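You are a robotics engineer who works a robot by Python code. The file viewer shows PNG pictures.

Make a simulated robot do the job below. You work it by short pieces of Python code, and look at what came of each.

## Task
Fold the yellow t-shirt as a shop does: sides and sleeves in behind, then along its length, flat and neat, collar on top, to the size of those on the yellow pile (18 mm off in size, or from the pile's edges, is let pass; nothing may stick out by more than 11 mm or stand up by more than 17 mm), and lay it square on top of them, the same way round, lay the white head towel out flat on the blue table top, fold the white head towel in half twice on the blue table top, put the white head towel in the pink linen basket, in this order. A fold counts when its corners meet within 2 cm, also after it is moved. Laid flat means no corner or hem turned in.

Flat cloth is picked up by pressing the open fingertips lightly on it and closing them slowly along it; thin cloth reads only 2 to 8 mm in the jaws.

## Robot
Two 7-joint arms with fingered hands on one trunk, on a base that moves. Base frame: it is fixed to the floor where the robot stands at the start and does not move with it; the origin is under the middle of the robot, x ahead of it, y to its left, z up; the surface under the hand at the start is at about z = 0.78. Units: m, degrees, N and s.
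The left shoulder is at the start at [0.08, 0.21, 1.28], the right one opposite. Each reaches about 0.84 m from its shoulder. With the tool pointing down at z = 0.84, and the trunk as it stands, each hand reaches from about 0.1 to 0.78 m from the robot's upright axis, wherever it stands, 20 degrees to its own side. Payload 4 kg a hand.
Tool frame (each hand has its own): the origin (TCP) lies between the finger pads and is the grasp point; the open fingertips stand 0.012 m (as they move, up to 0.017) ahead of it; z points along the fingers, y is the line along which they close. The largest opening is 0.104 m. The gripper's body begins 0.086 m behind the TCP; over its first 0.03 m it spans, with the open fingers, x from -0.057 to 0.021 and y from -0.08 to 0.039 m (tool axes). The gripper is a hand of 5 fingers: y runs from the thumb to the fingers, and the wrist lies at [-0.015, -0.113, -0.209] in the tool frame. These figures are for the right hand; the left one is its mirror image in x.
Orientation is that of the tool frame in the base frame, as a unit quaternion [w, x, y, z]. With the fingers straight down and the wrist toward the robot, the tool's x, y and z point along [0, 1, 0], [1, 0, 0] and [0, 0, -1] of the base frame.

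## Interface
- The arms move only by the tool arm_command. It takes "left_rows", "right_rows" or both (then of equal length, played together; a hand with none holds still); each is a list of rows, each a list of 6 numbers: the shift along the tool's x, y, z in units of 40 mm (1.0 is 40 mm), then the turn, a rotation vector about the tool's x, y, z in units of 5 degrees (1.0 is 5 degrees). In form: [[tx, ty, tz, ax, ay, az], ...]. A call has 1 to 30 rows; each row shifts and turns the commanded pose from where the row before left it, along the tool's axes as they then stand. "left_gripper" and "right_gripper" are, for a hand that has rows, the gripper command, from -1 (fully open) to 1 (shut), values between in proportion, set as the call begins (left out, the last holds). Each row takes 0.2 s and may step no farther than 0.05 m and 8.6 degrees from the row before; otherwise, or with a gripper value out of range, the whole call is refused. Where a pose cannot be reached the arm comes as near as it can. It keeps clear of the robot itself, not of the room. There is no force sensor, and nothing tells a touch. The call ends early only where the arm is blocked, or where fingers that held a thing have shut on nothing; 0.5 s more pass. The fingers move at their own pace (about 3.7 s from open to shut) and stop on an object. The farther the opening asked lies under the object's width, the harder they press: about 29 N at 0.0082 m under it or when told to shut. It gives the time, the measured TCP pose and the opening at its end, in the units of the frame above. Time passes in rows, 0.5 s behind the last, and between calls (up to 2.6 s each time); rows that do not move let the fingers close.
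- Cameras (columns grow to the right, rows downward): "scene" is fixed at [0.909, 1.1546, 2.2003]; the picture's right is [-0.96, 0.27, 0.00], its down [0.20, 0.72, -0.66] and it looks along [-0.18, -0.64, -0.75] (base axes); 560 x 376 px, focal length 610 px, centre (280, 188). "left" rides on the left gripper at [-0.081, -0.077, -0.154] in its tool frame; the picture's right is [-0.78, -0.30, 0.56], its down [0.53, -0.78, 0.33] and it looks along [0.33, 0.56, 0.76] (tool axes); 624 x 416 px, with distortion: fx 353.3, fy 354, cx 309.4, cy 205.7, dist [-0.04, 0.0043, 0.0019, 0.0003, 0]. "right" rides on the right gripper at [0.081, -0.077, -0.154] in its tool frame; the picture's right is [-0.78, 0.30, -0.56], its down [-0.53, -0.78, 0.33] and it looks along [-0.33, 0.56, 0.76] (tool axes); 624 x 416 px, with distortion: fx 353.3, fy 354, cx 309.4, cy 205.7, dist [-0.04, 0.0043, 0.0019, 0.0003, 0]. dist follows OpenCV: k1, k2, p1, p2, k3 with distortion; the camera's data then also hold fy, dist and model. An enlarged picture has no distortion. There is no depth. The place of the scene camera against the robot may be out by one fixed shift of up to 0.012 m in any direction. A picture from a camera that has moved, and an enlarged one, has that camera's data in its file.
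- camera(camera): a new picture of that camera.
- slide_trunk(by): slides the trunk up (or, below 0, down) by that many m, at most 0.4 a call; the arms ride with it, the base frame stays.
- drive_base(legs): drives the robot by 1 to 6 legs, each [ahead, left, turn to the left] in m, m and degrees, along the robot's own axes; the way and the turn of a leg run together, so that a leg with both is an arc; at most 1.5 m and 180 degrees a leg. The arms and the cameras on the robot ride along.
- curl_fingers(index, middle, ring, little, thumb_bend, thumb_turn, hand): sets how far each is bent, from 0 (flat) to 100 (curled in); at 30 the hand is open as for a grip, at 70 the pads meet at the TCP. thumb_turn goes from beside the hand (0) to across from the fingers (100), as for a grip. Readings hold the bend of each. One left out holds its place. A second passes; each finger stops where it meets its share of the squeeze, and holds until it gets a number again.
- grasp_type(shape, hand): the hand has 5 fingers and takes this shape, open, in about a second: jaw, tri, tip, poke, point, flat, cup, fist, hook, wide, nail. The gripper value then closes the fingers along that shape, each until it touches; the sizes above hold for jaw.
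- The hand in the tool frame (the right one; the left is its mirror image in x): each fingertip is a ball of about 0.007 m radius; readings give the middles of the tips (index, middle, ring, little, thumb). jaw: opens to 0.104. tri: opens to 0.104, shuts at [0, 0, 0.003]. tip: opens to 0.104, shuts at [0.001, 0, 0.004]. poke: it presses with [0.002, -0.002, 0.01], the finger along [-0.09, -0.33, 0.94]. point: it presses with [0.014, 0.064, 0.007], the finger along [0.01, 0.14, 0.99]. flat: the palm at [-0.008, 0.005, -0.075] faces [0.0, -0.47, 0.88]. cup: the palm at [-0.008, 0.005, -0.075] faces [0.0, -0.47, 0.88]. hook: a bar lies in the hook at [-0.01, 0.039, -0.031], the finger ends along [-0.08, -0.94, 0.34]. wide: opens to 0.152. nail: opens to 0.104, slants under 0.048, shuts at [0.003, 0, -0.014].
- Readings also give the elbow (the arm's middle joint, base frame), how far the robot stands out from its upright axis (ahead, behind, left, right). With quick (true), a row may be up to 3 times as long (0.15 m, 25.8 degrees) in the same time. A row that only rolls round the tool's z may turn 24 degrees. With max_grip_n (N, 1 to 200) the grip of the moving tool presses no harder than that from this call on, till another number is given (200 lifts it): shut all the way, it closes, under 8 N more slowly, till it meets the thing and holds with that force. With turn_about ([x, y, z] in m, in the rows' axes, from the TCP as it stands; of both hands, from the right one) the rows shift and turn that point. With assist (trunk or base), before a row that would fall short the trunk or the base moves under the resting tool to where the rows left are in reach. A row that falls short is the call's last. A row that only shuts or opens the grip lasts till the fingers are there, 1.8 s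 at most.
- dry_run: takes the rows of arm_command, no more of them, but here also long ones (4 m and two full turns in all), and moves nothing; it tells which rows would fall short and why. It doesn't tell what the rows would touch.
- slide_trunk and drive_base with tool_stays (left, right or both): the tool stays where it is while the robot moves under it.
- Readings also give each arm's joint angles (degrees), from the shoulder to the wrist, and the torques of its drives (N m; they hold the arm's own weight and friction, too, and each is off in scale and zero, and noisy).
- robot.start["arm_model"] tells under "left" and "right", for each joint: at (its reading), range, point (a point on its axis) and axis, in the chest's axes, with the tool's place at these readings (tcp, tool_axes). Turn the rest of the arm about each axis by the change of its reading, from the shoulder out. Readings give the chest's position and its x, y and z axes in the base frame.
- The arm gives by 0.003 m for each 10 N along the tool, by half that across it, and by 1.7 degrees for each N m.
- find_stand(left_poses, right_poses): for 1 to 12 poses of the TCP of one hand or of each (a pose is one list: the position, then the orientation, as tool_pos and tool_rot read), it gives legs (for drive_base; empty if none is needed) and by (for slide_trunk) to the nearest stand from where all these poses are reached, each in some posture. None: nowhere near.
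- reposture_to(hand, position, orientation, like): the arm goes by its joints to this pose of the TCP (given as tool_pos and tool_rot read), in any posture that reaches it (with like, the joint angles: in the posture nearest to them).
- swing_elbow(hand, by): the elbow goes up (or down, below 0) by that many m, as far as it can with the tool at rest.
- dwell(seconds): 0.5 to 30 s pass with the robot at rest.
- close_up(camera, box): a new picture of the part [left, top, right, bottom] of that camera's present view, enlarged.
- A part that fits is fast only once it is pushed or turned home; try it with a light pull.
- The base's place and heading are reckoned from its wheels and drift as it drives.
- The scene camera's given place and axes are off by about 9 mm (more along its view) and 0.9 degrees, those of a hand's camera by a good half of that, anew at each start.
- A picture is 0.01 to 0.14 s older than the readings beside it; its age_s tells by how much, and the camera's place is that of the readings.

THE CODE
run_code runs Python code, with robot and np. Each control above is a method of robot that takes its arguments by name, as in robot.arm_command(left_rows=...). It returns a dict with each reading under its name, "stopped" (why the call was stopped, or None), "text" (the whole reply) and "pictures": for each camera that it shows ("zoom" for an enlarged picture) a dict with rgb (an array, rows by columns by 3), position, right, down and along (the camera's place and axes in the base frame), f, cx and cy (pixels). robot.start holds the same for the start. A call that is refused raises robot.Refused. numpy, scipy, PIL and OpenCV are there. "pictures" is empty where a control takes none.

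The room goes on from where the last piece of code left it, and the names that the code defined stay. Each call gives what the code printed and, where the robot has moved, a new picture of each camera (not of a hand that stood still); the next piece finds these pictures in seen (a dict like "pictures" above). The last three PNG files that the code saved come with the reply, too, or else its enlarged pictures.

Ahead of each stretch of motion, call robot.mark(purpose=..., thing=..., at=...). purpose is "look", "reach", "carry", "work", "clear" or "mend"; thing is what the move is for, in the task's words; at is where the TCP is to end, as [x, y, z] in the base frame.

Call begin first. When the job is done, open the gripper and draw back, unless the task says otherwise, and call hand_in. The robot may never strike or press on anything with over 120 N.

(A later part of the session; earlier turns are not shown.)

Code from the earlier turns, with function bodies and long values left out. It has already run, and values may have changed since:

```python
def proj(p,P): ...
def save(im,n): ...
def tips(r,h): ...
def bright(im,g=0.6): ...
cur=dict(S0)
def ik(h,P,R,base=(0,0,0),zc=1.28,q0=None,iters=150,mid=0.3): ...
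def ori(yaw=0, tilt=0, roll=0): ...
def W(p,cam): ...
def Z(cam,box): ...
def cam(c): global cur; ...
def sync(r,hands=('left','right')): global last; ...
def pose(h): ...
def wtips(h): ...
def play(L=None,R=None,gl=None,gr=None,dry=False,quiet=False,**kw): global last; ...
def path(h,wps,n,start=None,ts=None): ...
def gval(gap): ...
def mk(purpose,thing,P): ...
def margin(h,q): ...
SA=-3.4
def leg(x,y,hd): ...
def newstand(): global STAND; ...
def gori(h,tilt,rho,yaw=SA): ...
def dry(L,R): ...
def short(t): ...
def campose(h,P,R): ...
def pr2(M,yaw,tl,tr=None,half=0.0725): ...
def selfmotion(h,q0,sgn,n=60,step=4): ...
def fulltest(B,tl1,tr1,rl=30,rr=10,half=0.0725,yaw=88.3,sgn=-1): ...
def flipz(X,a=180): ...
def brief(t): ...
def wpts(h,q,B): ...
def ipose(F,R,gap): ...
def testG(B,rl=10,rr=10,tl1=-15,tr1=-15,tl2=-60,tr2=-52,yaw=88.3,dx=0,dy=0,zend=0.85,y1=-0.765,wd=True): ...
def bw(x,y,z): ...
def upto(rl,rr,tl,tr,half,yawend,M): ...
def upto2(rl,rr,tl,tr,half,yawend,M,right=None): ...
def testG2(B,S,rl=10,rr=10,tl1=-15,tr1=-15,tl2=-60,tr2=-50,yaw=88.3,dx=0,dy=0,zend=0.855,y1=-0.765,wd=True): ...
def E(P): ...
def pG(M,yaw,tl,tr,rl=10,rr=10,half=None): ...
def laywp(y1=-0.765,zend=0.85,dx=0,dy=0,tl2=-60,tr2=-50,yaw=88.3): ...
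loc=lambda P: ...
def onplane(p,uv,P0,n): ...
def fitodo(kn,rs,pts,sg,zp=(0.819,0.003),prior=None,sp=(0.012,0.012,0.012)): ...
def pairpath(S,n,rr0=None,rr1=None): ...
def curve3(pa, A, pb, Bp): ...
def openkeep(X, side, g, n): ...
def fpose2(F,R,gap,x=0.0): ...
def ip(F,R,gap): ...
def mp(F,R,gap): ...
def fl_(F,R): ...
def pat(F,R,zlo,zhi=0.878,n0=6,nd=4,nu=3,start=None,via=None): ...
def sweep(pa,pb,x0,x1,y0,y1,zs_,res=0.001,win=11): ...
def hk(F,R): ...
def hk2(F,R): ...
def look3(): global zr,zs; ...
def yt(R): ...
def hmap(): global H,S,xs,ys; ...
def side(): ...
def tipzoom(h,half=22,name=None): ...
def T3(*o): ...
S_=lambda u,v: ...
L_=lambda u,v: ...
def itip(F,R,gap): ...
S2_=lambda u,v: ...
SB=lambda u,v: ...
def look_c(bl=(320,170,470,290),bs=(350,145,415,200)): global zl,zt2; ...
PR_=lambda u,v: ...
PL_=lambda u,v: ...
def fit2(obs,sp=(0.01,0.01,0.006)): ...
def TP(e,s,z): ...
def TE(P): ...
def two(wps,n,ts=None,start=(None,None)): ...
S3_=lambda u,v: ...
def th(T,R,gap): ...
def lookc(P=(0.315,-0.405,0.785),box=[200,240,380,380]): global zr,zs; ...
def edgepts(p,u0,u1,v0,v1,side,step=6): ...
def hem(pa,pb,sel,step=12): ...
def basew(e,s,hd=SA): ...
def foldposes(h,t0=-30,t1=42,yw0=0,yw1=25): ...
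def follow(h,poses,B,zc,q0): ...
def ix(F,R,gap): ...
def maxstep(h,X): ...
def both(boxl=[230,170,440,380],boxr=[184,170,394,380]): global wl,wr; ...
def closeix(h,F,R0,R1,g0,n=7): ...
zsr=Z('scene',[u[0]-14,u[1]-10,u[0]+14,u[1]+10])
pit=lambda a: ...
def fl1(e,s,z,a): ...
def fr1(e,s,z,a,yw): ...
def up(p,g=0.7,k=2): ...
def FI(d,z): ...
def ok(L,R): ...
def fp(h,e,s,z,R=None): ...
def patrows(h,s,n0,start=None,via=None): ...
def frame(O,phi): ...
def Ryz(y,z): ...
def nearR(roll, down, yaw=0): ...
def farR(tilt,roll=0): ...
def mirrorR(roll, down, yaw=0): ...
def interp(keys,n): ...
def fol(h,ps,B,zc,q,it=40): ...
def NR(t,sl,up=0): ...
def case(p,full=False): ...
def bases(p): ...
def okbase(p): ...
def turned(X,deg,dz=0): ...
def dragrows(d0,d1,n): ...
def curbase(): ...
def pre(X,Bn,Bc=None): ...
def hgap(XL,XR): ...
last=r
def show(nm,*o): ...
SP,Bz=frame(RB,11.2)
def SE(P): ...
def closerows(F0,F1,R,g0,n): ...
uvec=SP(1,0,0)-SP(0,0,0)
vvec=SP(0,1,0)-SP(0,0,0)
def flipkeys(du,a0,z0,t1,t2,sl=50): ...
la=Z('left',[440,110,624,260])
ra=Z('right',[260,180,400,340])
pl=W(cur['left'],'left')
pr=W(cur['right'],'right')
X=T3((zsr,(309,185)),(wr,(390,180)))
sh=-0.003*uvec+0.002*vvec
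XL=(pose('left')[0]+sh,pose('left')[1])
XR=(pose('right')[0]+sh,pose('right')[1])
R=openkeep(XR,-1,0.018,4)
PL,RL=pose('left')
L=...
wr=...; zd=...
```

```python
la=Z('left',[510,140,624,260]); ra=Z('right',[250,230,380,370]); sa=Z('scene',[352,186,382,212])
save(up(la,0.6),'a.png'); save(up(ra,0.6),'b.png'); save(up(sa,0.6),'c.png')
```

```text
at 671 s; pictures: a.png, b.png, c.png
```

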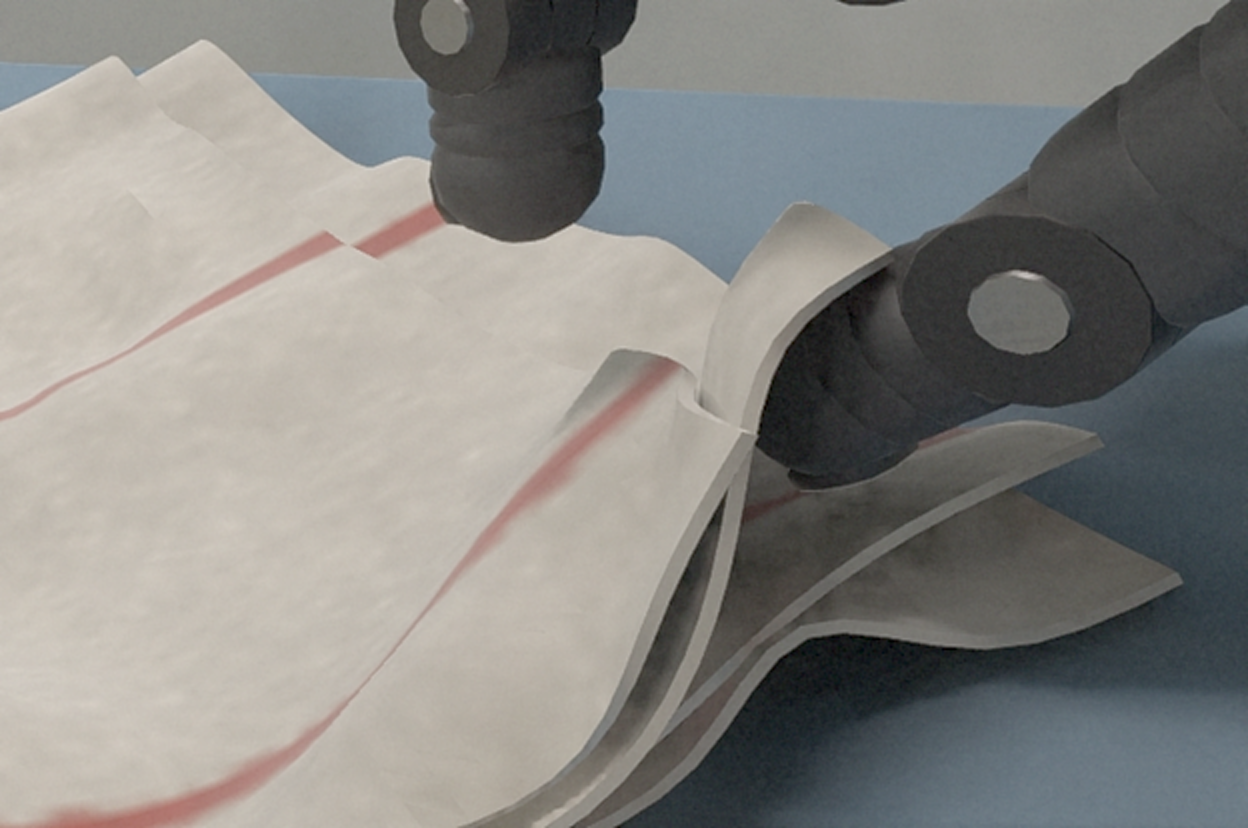

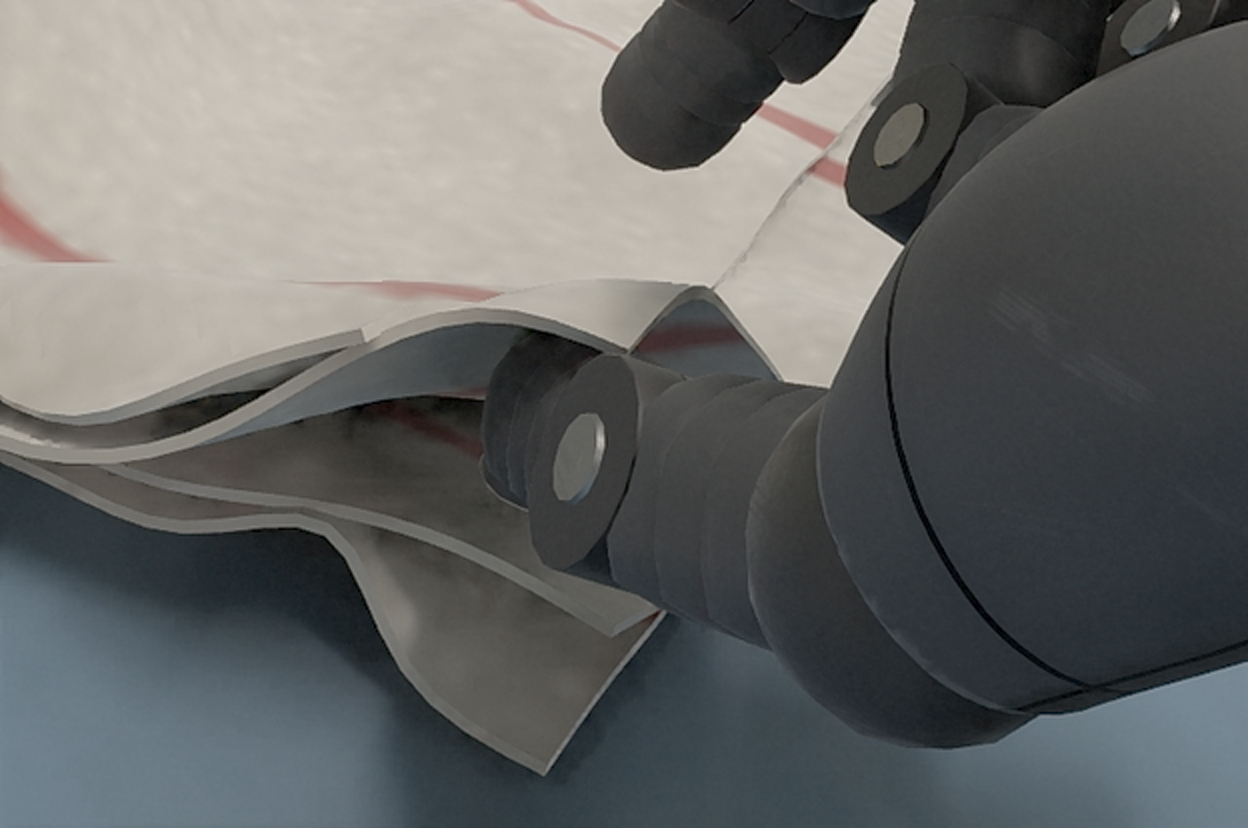

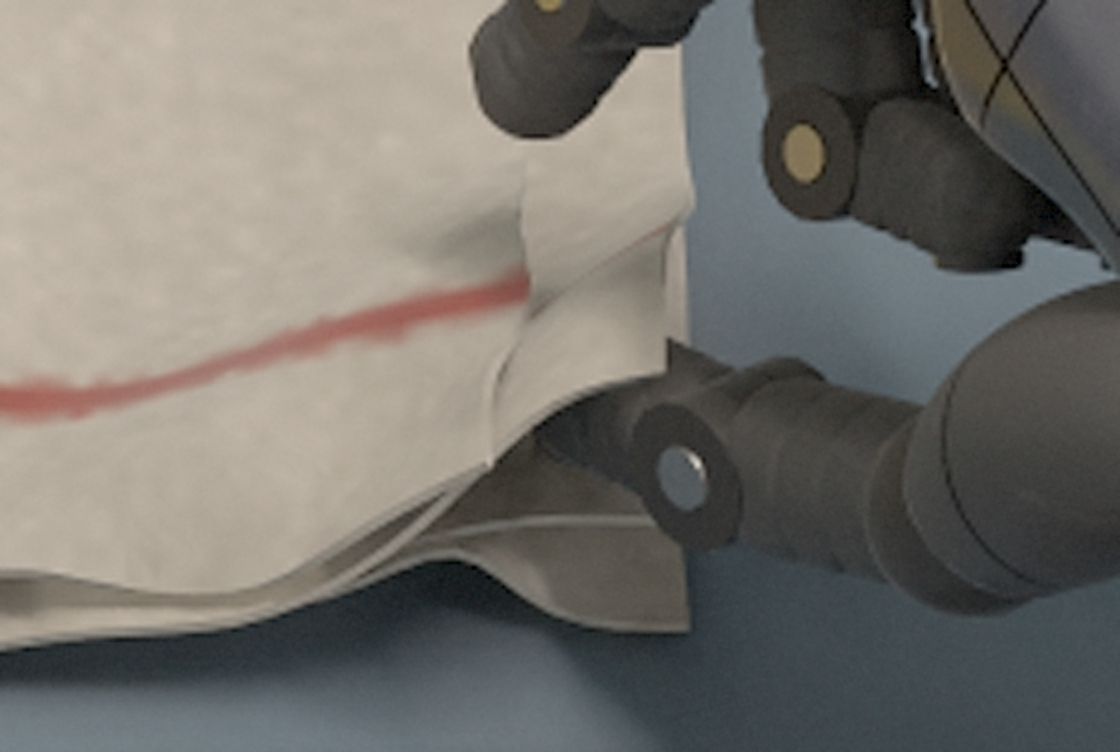

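```python
def shw(nm,*o):
    X=T3(*[(p,np.array(uv)/2) for p,uv in o]); print(nm,SE(X[0]).round(4),X[1]); return X[0]
shw('LB',(la,(1181,580)),(ra,(545,772)),(sa,(690,632))); shw('LT',(la,(1100,440)),(ra,(614,633)))
shw('R outer',(la,(753,436)),(ra,(364,335)),(sa,(492,467))); shw('R inner',(la,(893,252)),(ra,(628,352)),(sa,(666,373)))
PR,RR=pose('right'); d=0.62*uvec-0.78*vvec
R=path('right',[(PR+0.012*d,RR),(PR+0.030*d+[0,0,0.001],RR),(PR+0.048*d-0.01*vvec+[0,0,0.022],RR)],9)
if ok(None,R):
    mk('clear','white head towel: draw out of the second fold',R[-1][0])
    play(None,R)
    for c in('scene','left','right'): cam(c)
    la=Z('left',[510,140,624,260]); ra=Z('right',[200,200,350,360]); sa=Z('scene',[352,186,382,212])
    save(up(la,0.6),'a.png'); save(up(ra,0.6),'b.png'); save(up(sa,0.6),'c.png')
```

```text
LB [ 0.493  -0.0026  0.7839] [2.  0.1 2.1]
LT [ 0.4918 -0.004   0.7973] [0.6 0.6]
R outer [0.4963 0.0221 0.8146] [2.2 0.3 1.9]
R inner [0.4867 0.0033 0.8186] [2.1 0.2 2. ]
t 672.9 stopped None base [0.0277, 0.1456, -46.5] chest z 1.2797
right [0.2873 0.0731 0.8408] err mm [-0.6  0.2 -0. ] deg 0.3 gap 0.0185 q [-100, 32, 0, 33, -66, -115, 144] elb [0.01 0.06 1.01]
at 673 s; pictures: scene, right, a.png, b.png, c.png
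```

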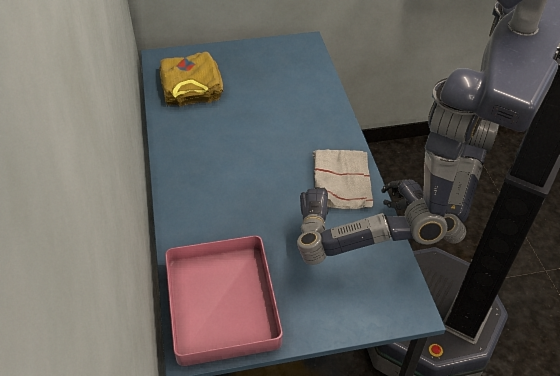

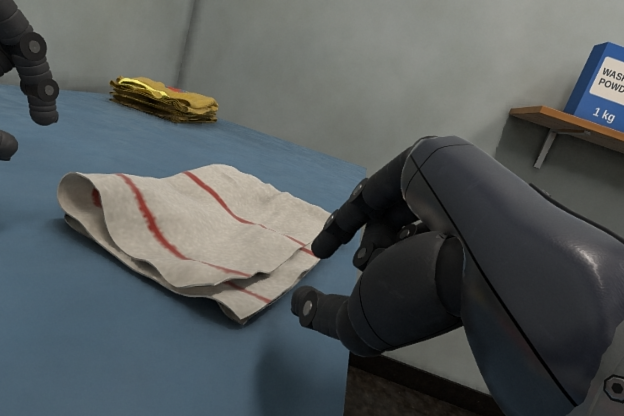

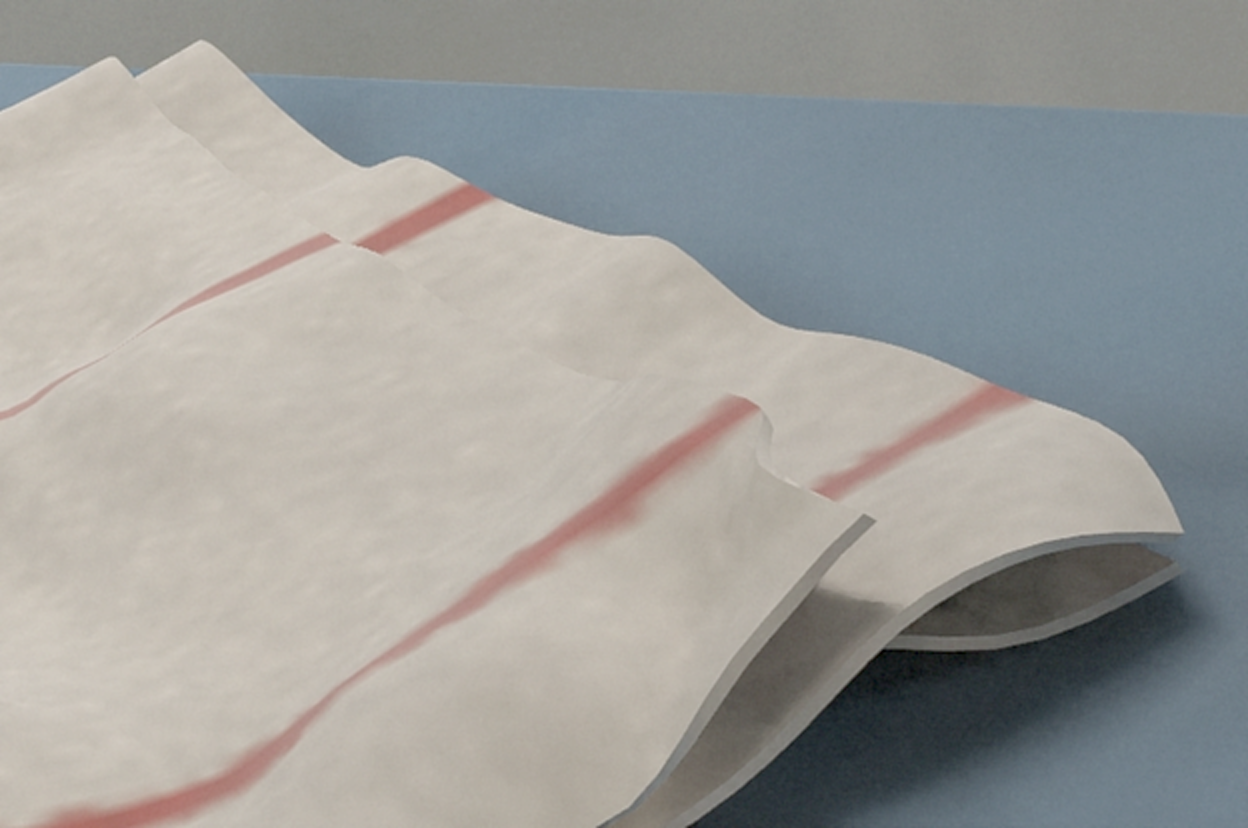

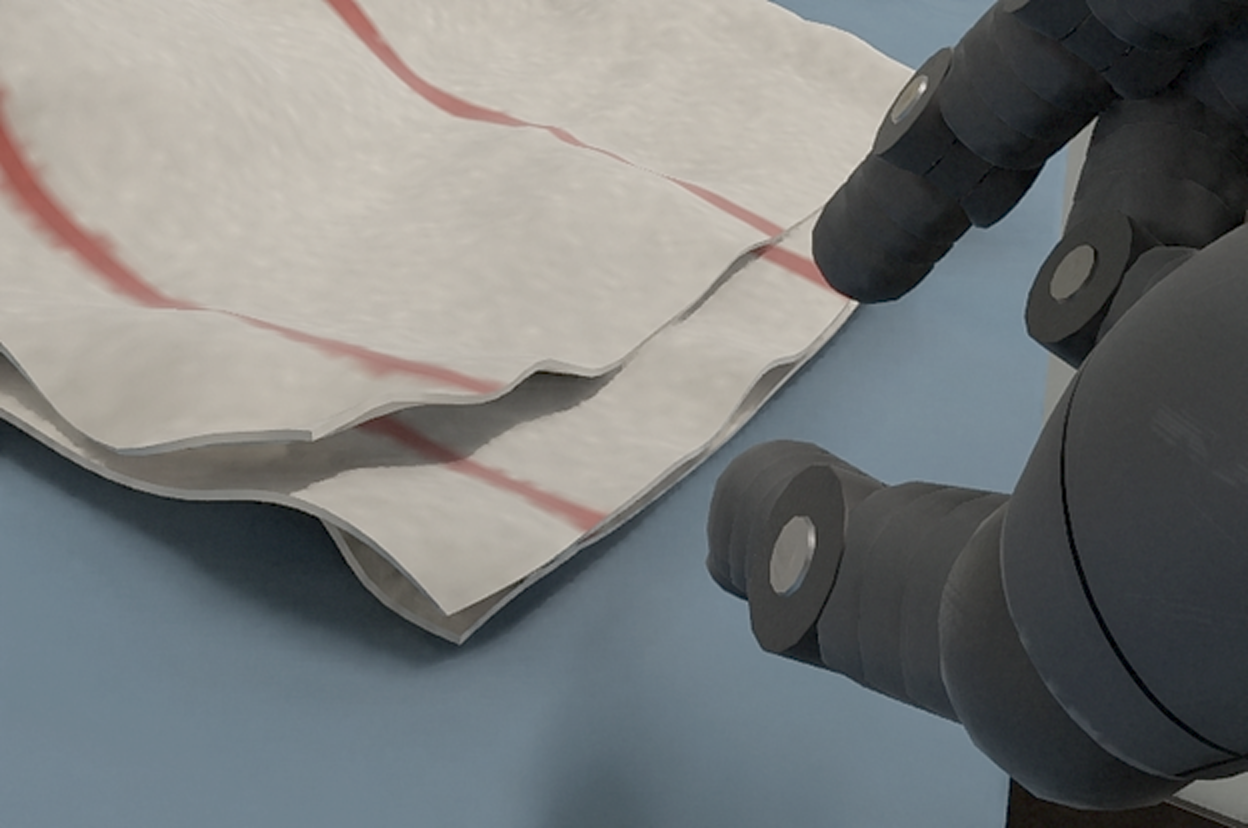

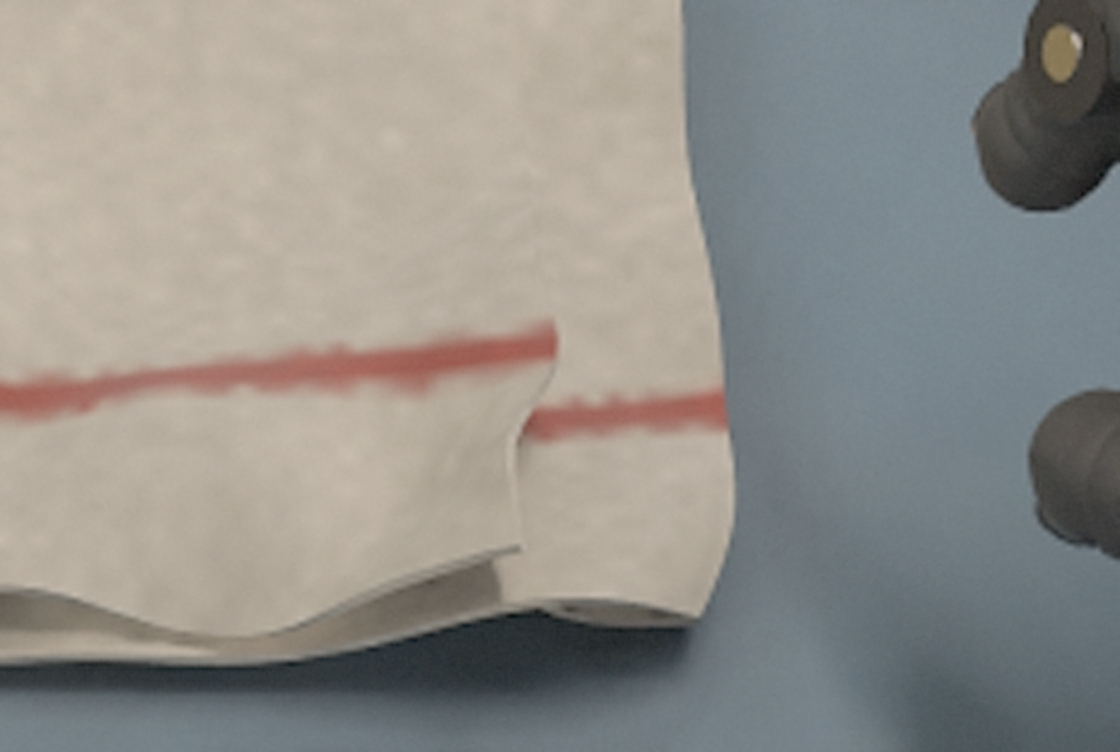

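```python
LBp=shw('LB',(la,(1183,568)),(ra,(461,643)),(sa,(692,622))); RIp=shw('R inner',(la,(1183,534)),(ra,(450,613)),(sa,(700,615)))
ROp=shw('R outer',(la,(872,518)),(ra,(311,434)),(sa,(521,549)))
shw('outer stripe',(la,(750,400)),(ra,(495,390)),(sa,(556,340))); shw('inner stripe',(la,(1010,392)),(ra,(598,522)),(sa,(725,408)))
shw('outer stripe2',(la,(330,234)),(ra,(778,234))); shw('inner stripe2',(la,(485,190)),(ra,(850,292)))
lf=Z('left',[320,190,500,350]); rf=Z('right',[40,140,240,320]); zd=Z('scene',[295,140,395,220])
save(up(lf,0.6),'a.png'); save(up(rf,0.6),'b.png'); save(up(zd,0.8),'c.png')
```

```text
LB [ 0.492  -0.0034  0.7839] [2.3 0.5 2.7]
R inner [ 0.496  -0.0027  0.7898] [2.2 0.3 2.4]
R outer [0.5002 0.0183 0.8054] [2.2 0.3 2.2]
outer stripe [0.4683 0.0111 0.8022] [2.3 0.5 2.3]
inner stripe [ 0.4688 -0.0079  0.7919] [2.3 0.4 2.3]
outer stripe2 [0.3695 0.009  0.7967] [0.1 0.1]
inner stripe2 [ 0.3745 -0.0084  0.7941] [0.1 0.1]
at 673 s; pictures: a.png, b.png, c.png
```

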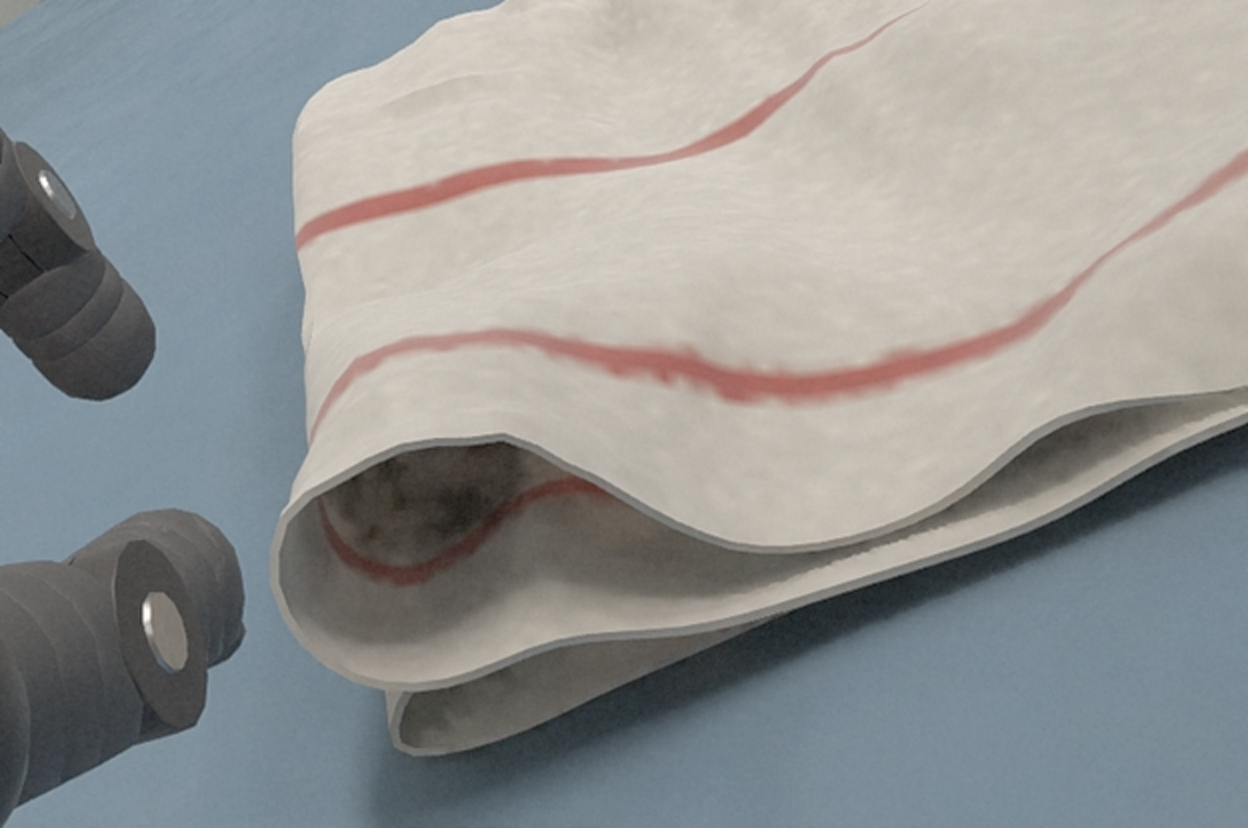

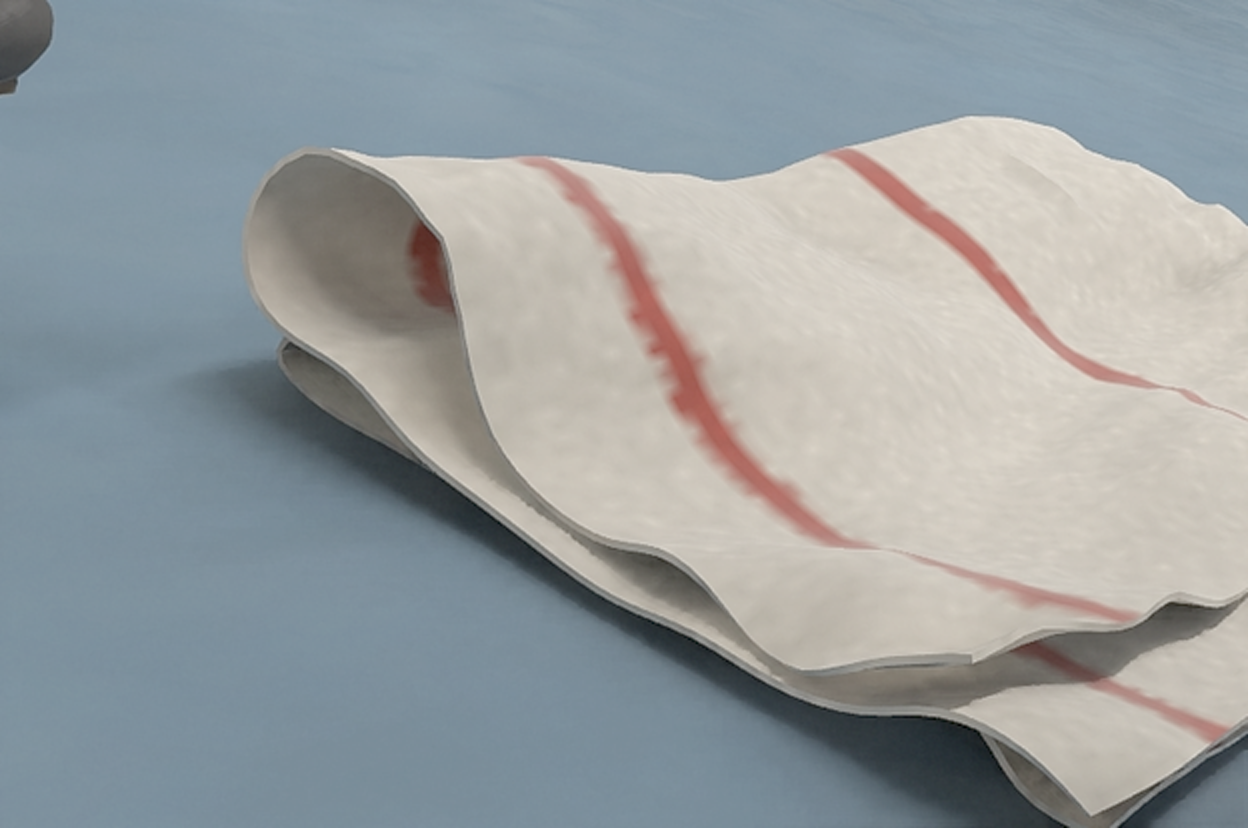

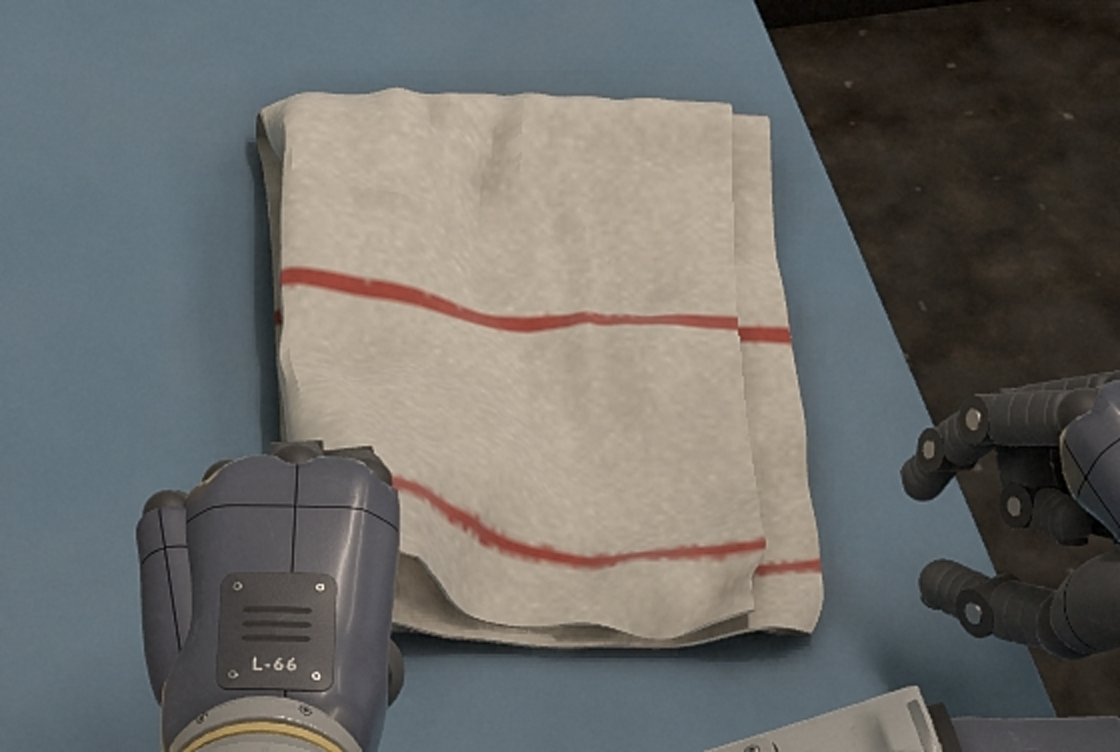

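```python
QL0=np.array([-20,-30,10,95,30,10,-25.]); QR0=np.array([20,-30,-10,95,-30,10,25.])
for eb,sb,hd in((-0.45,0.11,SA),(-0.50,0.11,SA),(-0.47,0.13,SA-6),(-0.52,0.11,SA)):
  for zc in(1.28,1.20):
    B=basew(eb,sb,hd)
    Lp=[(SP(0.49,0.03,0.81),Bz*ori(-35,50,0)),(SP(0.48,0.02,0.85),Bz*ori(-25,75,0)),(TP(0.10,0.2,0.80),ori(SA,-5,0)),(TP(0.015,0.2,0.80),ori(SA,-5,0)),(TP(-0.03,0.21,0.80),gori('left',45,5)),(TP(-0.06,0.21,0.79),gori('left',78,5))]
    Rp=[(TP(0.06,0.02,0.80),ori(SA,-5,0)),(TP(0.015,0.01,0.80),ori(SA,-5,0)),(TP(-0.03,0.01,0.80),gori('right',45,5)),(TP(-0.06,0.01,0.79),gori('right',78,5))]
    a,qa=fol('left',Lp,B,zc,QL0,80); b,qb=fol('right',Rp,B,zc,QR0,80)
    print(eb,sb,hd,zc,[(round(m),j) for m,j in a],[(round(m),j) for m,j in b],np.round(qa[-1]))
print([round(hgap((TP(0,0.21,0.8),gori('left',78,r_)),(TP(0,0.01,0.8),gori('right',78,r_))),3) for r_ in(0,5,10,15)])
print(last['trunk travel left (down, up)'])
```

```text
-0.45 0.11 -3.4 1.28 [(-127, 1), (-144, 1), (52, 1), (43, 1), (39, 1), (9, 7)] [(52, 6), (51, 6), (34, 2), (24, 6)] [ -83.   -4.   31.   29. -137.  -95.  163.]
-0.45 0.11 -3.4 1.2 [(-54, 1), (-25, 1), (-279, 1), (-152, 1), (38, 2), (26, 7)] [(38, 6), (36, 6), (29, 2), (40, 2)] [ -80.  -19.   16.   63. -125.  -86.  146.]
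-0.5 0.11 -3.4 1.28 [(-219, 1), (-235, 1), (-337, 1), (-209, 1), (36, 1), (9, 7)] [(55, 6), (53, 6), (39, 2), (5, 1)] [  18.   13. -100.   23. -105.  -98.  163.]
-0.5 0.11 -3.4 1.2 [(-159, 1), (-153, 1), (-339, 1), (-236, 1), (46, 2), (21, 7)] [(41, 6), (38, 6), (37, 2), (43, 6)] [ -85.  -15.   31.   59. -130.  -79.  151.]
-0.47 0.13 -9.4 1.28 [(-100, 1), (-126, 1), (56, 1), (41, 1), (42, 1), (10, 7)] [(55, 6), (53, 6), (42, 2), (22, 1)] [ -79.   -3.   32.   29. -136.  -95.  162.]
-0.47 0.13 -9.4 1.2 [(-13, 1), (3, 1), (-262, 1), (-156, 1), (39, 2), (27, 7)] [(40, 6), (38, 6), (39, 2), (44, 6)] [ -77.  -18.   16.   62. -123.  -88.  145.]
-0.52 0.11 -3.4 1.28 [(-251, 1), (-267, 1), (-362, 1), (-248, 1), (34, 1), (7, 7)] [(57, 6), (54, 6), (42, 2), (-27, 1)] [   8.   15.  -94.   19. -100.  -97.  165.]
-0.52 0.11 -3.4 1.2 [(-195, 1), (-192, 1), (-362, 1), (-261, 1), (48, 1), (18, 7)] [(42, 6), (39, 6), (40, 2), (45, 6)] [ -88.  -13.   39.   57. -134.  -76.  154.]
[np.float64(-0.022), np.float64(0.005), np.float64(0.034), np.float64(0.063)]
[-0.655, 0.185]
at 673 s; pictures: none, as the robot has not moved
```

```python
seeds={'left':[np.array(x,float) for x in([-26,-36,10,88,36,29,-19],[20,-20,-10,80,0,-20,0],[40,0,-30,60,20,30,-30],[0,10,0,50,0,40,0],[60,10,-50,60,80,-40,-90])]}
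seeds['right']=[s*np.array([-1,1,-1,1,-1,1,-1]) for s in seeds['left']]
def best(h,X,B,zc):
    o=[]
    for s in seeds[h]:
        q,e,ea,el=ik(h,X[0],X[1],B,zc,s,iters=120); o.append(((margin(h,q)[0] if e<0.002 and ea<1 else -e*1000-ea),q))
    o.sort(key=lambda x:-x[0]); return o[0]
for eb,sb,hd in((-0.40,0.11,SA),(-0.45,0.11,SA),(-0.45,0.16,SA)):
  for zc in(1.28,1.2):
    B=basew(eb,sb,hd); print(eb,sb,zc)
    for X in (Lp[0],Lp[1],Lp[2],Lp[5]):
        m,q=best('left',X,B,zc); print('   L',round(m),np.round(q))
    m,q=best('right',Rp[3],B,zc); print('   R',round(m),np.round(q))
print(Lp[0][0],Lp[0][0]+Lp[0][1].apply([0.015,-0.113,-0.209]))
```

```text
-0.4 0.11 1.28
   L 52 [  41.    7.  -29.   56.  106.  -63. -120.]
   L 39 [ 29.   4. -22.  44. -41.  76.  33.]
   L 52 [ -7.  13. -14.  80.  -9. -63.  23.]
   L 21 [ 22. -13. -32.  33.   2.  94.  -8.]
   R 21 [ 22. -13. -32.  33.   1.  94.  -7.]
-0.4 0.11 1.2
   L 53 [  53.    2.  -37.   76.   94.  -62. -102.]
   L 50 [-57.  -9.  56.  69. -33.  60.  40.]
   L 37 [ -4.  17. -18.  92.  -6. -78.  22.]
   L 38 [  6. -28. -18.  65.   2.  77.  -9.]
   R 38 [  9. -28. -18.  65.  -1.  77.  -8.]
-0.45 0.11 1.28
   L 43 [ 30.  17. -26.  45. -66.  59.  57.]
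   L 31 [ 27.  16. -33.  33. -26.  75.  28.]
   L 57 [-37.  24.  32.  69. -17. -58.   9.]
   L 24 [ 40.  -8. -52.  30.   4.  91.  -7.]
   R 24 [ 46.  -9. -52.  29.  -1.  91.  -6.]
-0.45 0.11 1.2
   L 59 [  39.   12.  -31.   67.  101.  -56. -103.]
   L 52 [ 27.   5. -20.  61. -44.  63.  45.]
   L 42 [-31.  26.  22.  80. -15. -73.   9.]
   L 42 [ 11. -21. -21.  63.   1.  73.  -8.]
   R 42 [ 13. -22. -21.  63.  -1.  73.  -7.]
-0.45 0.16 1.28
   L 45 [ 23.  15. -26.  47. -62.  52.  55.]
   L 32 [-27.  17.  52.  34. -62.  78.  32.]
   L 53 [  8.  32. -52.  65.   3. -62.  44.]
   L 22 [ 74. -12. -82.  24.  -1.  93. -11.]
   R 25 [  2.  -7. -11.  32.   3.  90.  -2.]
-0.45 0.16 1.2
   L 65 [ 20.   9. -17.  69. -81.  50.  77.]
   L 58 [ 21.   5. -25.  61. -36.  57.  37.]
   L 45 [-49.  33.  42.  76. -26. -70.   8.]
   L 41 [ 25. -21. -38.  59.   1.  74. -13.]
   R 43 [  0. -22.  -6.  64.  -0.  72.  -1.]
[0.35154526 0.05001541 0.81      ] [0.21212602 0.23697633 0.85777959]
at 673 s; pictures: none, as the robot has not moved
```

```python
B2=basew(-0.43,0.12,SA); lg=leg(*B2); print(B2,lg)
mk('mend','white head towel: top corner of the second fold',SP(0.50,0.02,0.81))
r=robot.drive_base(legs=[lg]); print(r['stopped'],r['robot x, y, heading']); sync(r); newstand()
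print([TE(p).round(3) for p in wtips('left')], TE(pose('right')[0]).round(3))
for c in('scene','left','right'): cam(c)
rawl,iml=tipzoom('left'); rawr,imr=tipzoom('right'); save(np.hstack([iml,imr]),'b.png')
zd=Z('scene',[295,140,395,220]); save(up(zd,0.8),'c.png')
```

```text
(np.float64(-0.18555636117810365), np.float64(-0.024709480011484694), -3.4) [-0.12865103024142824, -0.24758971170126406, 43.17803079095423]
None [-0.1897, -0.0123, -4.1]
[array([-0.045,  0.384,  0.864]), array([-0.056,  0.433,  0.888]), array([-0.045,  0.447,  0.889]), array([-0.038,  0.457,  0.893]), array([-0.055,  0.403,  0.844])] [-0.199  0.267  0.84 ]
left [[228.0, 122.0], [328.0, 187.0], [312.0, 224.0], [307.0, 243.0], [265.0, 199.0]] rad 20.3
right [[168.0, 220.0], [325.0, 178.0], [348.0, 155.0], [367.0, 134.0], [224.0, 290.0]] rad 18.9
at 675 s; pictures: scene, right, left, b.png, c.png
```

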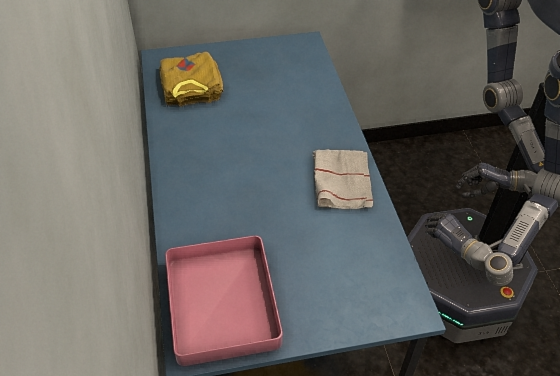

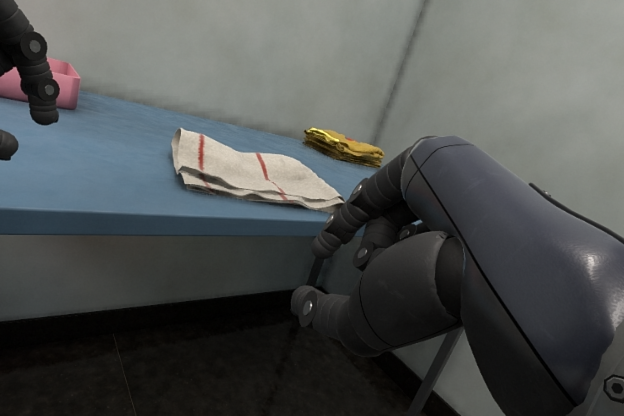

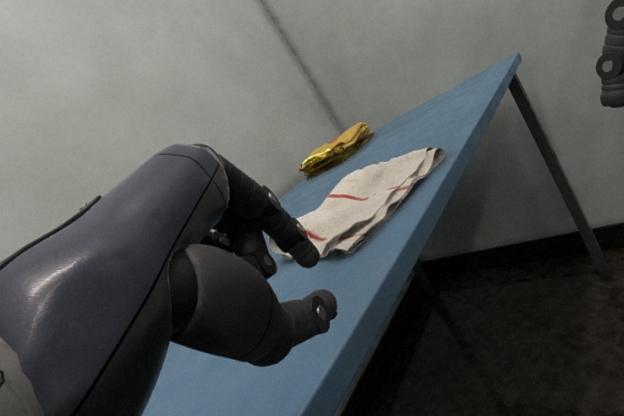

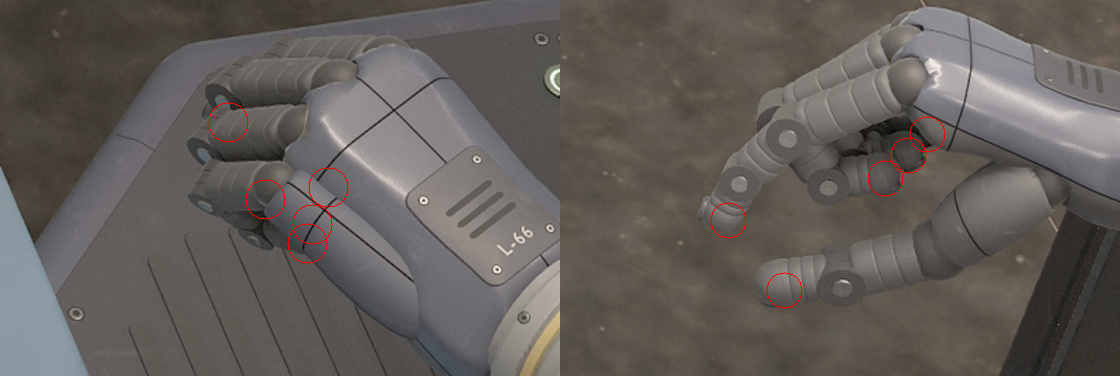

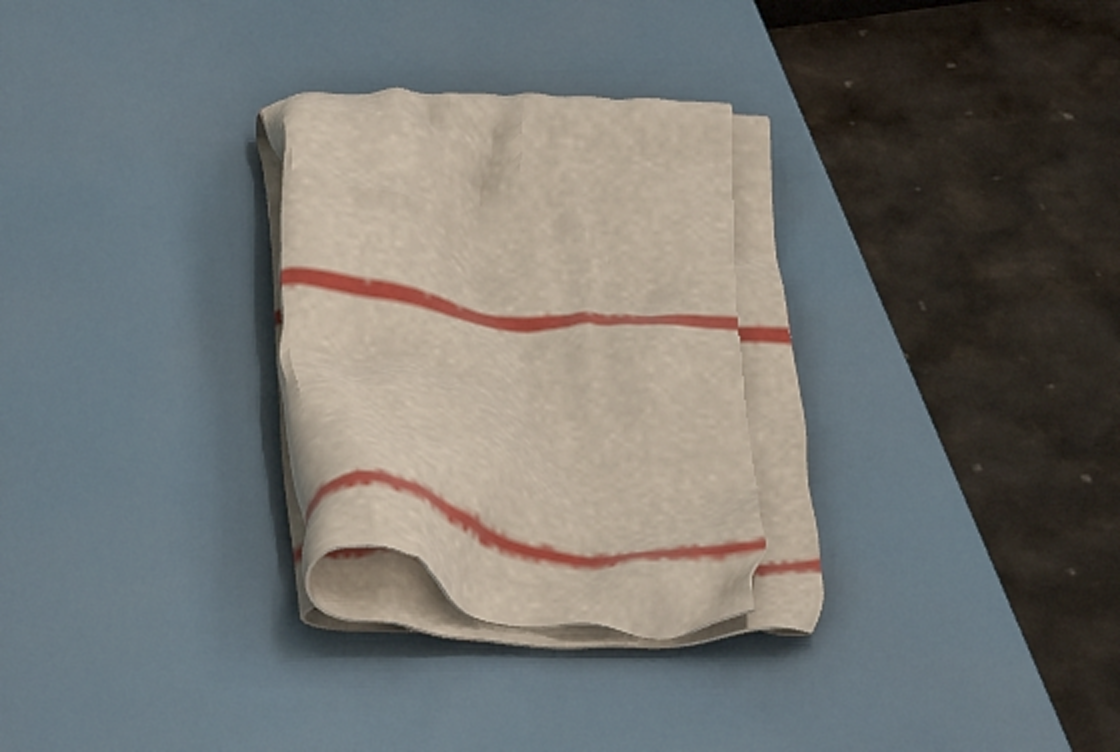

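```python
T=tips(last,'right'); fit2([(T[0],rawr,(163,215)),(T[4],rawr,(215,281))])
RC=Bz*ori(-38,50,0); GC=0.028
L=path('left',[th(SP(0.56,-0.04,0.84),Bz*ori(-42,48,0),GC),th(SP(0.515,-0.001,0.812),RC,GC)],16,ts=[0,0.6,1])
R=path('right',[(TP(-0.16,0.13,0.855),ori(5,38,25)),(TP(-0.08,0.0,0.865),ori(28,30,0))],16)
print([round(hgap(a,b),3) for a,b in zip(L,R)][::2])
if ok(L,R):
    mk('mend','white head towel: top corner of the second fold',L[-1][0])
    play(L,R,gl=gval(GC),gr=gval(0.04))
    for c in('scene','left','right'): cam(c)
    def look3(P,hl=55,hr=35):
        global la,ra,sa
        ims=[]
        for c,hh in(('left',hl),('right',hr),('scene',12)):
            u=proj(W(cur[c],c),np.array(P)); Wd,Hd=(560,376) if c=='scene' else (624,416)
            u=np.clip(u,[hh*1.5,hh],[Wd-hh*1.5,Hd-hh]); ims.append(Z(c,[u[0]-hh*1.5,u[1]-hh,u[0]+hh*1.5,u[1]+hh]))
        la,ra,sa=ims
        for p,n in zip(ims,'abc'): save(up(p,0.65),n+'.png')
    look3(SP(0.495,0.012,0.80))
    print(np.array([SE(p) for p in wtips('left')[[0,4]]]).round(4))
```

```text
[-0.7 -0.6  0.8  0.6  0.1 -0.4 -0. ] [ 3.5 -7.8 -1.6]
[np.float64(0.123), np.float64(0.159), np.float64(0.206), np.float64(0.216), np.float64(0.227), np.float64(0.241), np.float64(0.257), np.float64(0.268)]
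t 679.6 stopped None base [-0.19, -0.0125, -4.1] chest z 1.2802
left [0.3339 0.0711 0.8323] err mm [-0.9 -1.8  1.2] deg 0.2 gap 0.0284 q [62, 11, -55, 59, 110, -62, -116] elb [-0.08  0.24  0.98]
right [ 0.1558 -0.1669  0.8649] err mm [-0.9 -1.6 -0.1] deg 0.3 gap 0.04 q [-84, -56, 25, 110, -82, -23, 117] elb [-0.18 -0.48  1.13]
[[ 0.4954  0.0204  0.8458]
 [ 0.5134 -0.0013  0.8131]]
at 680 s; pictures: scene, right, left, a.png, b.png, c.png
```

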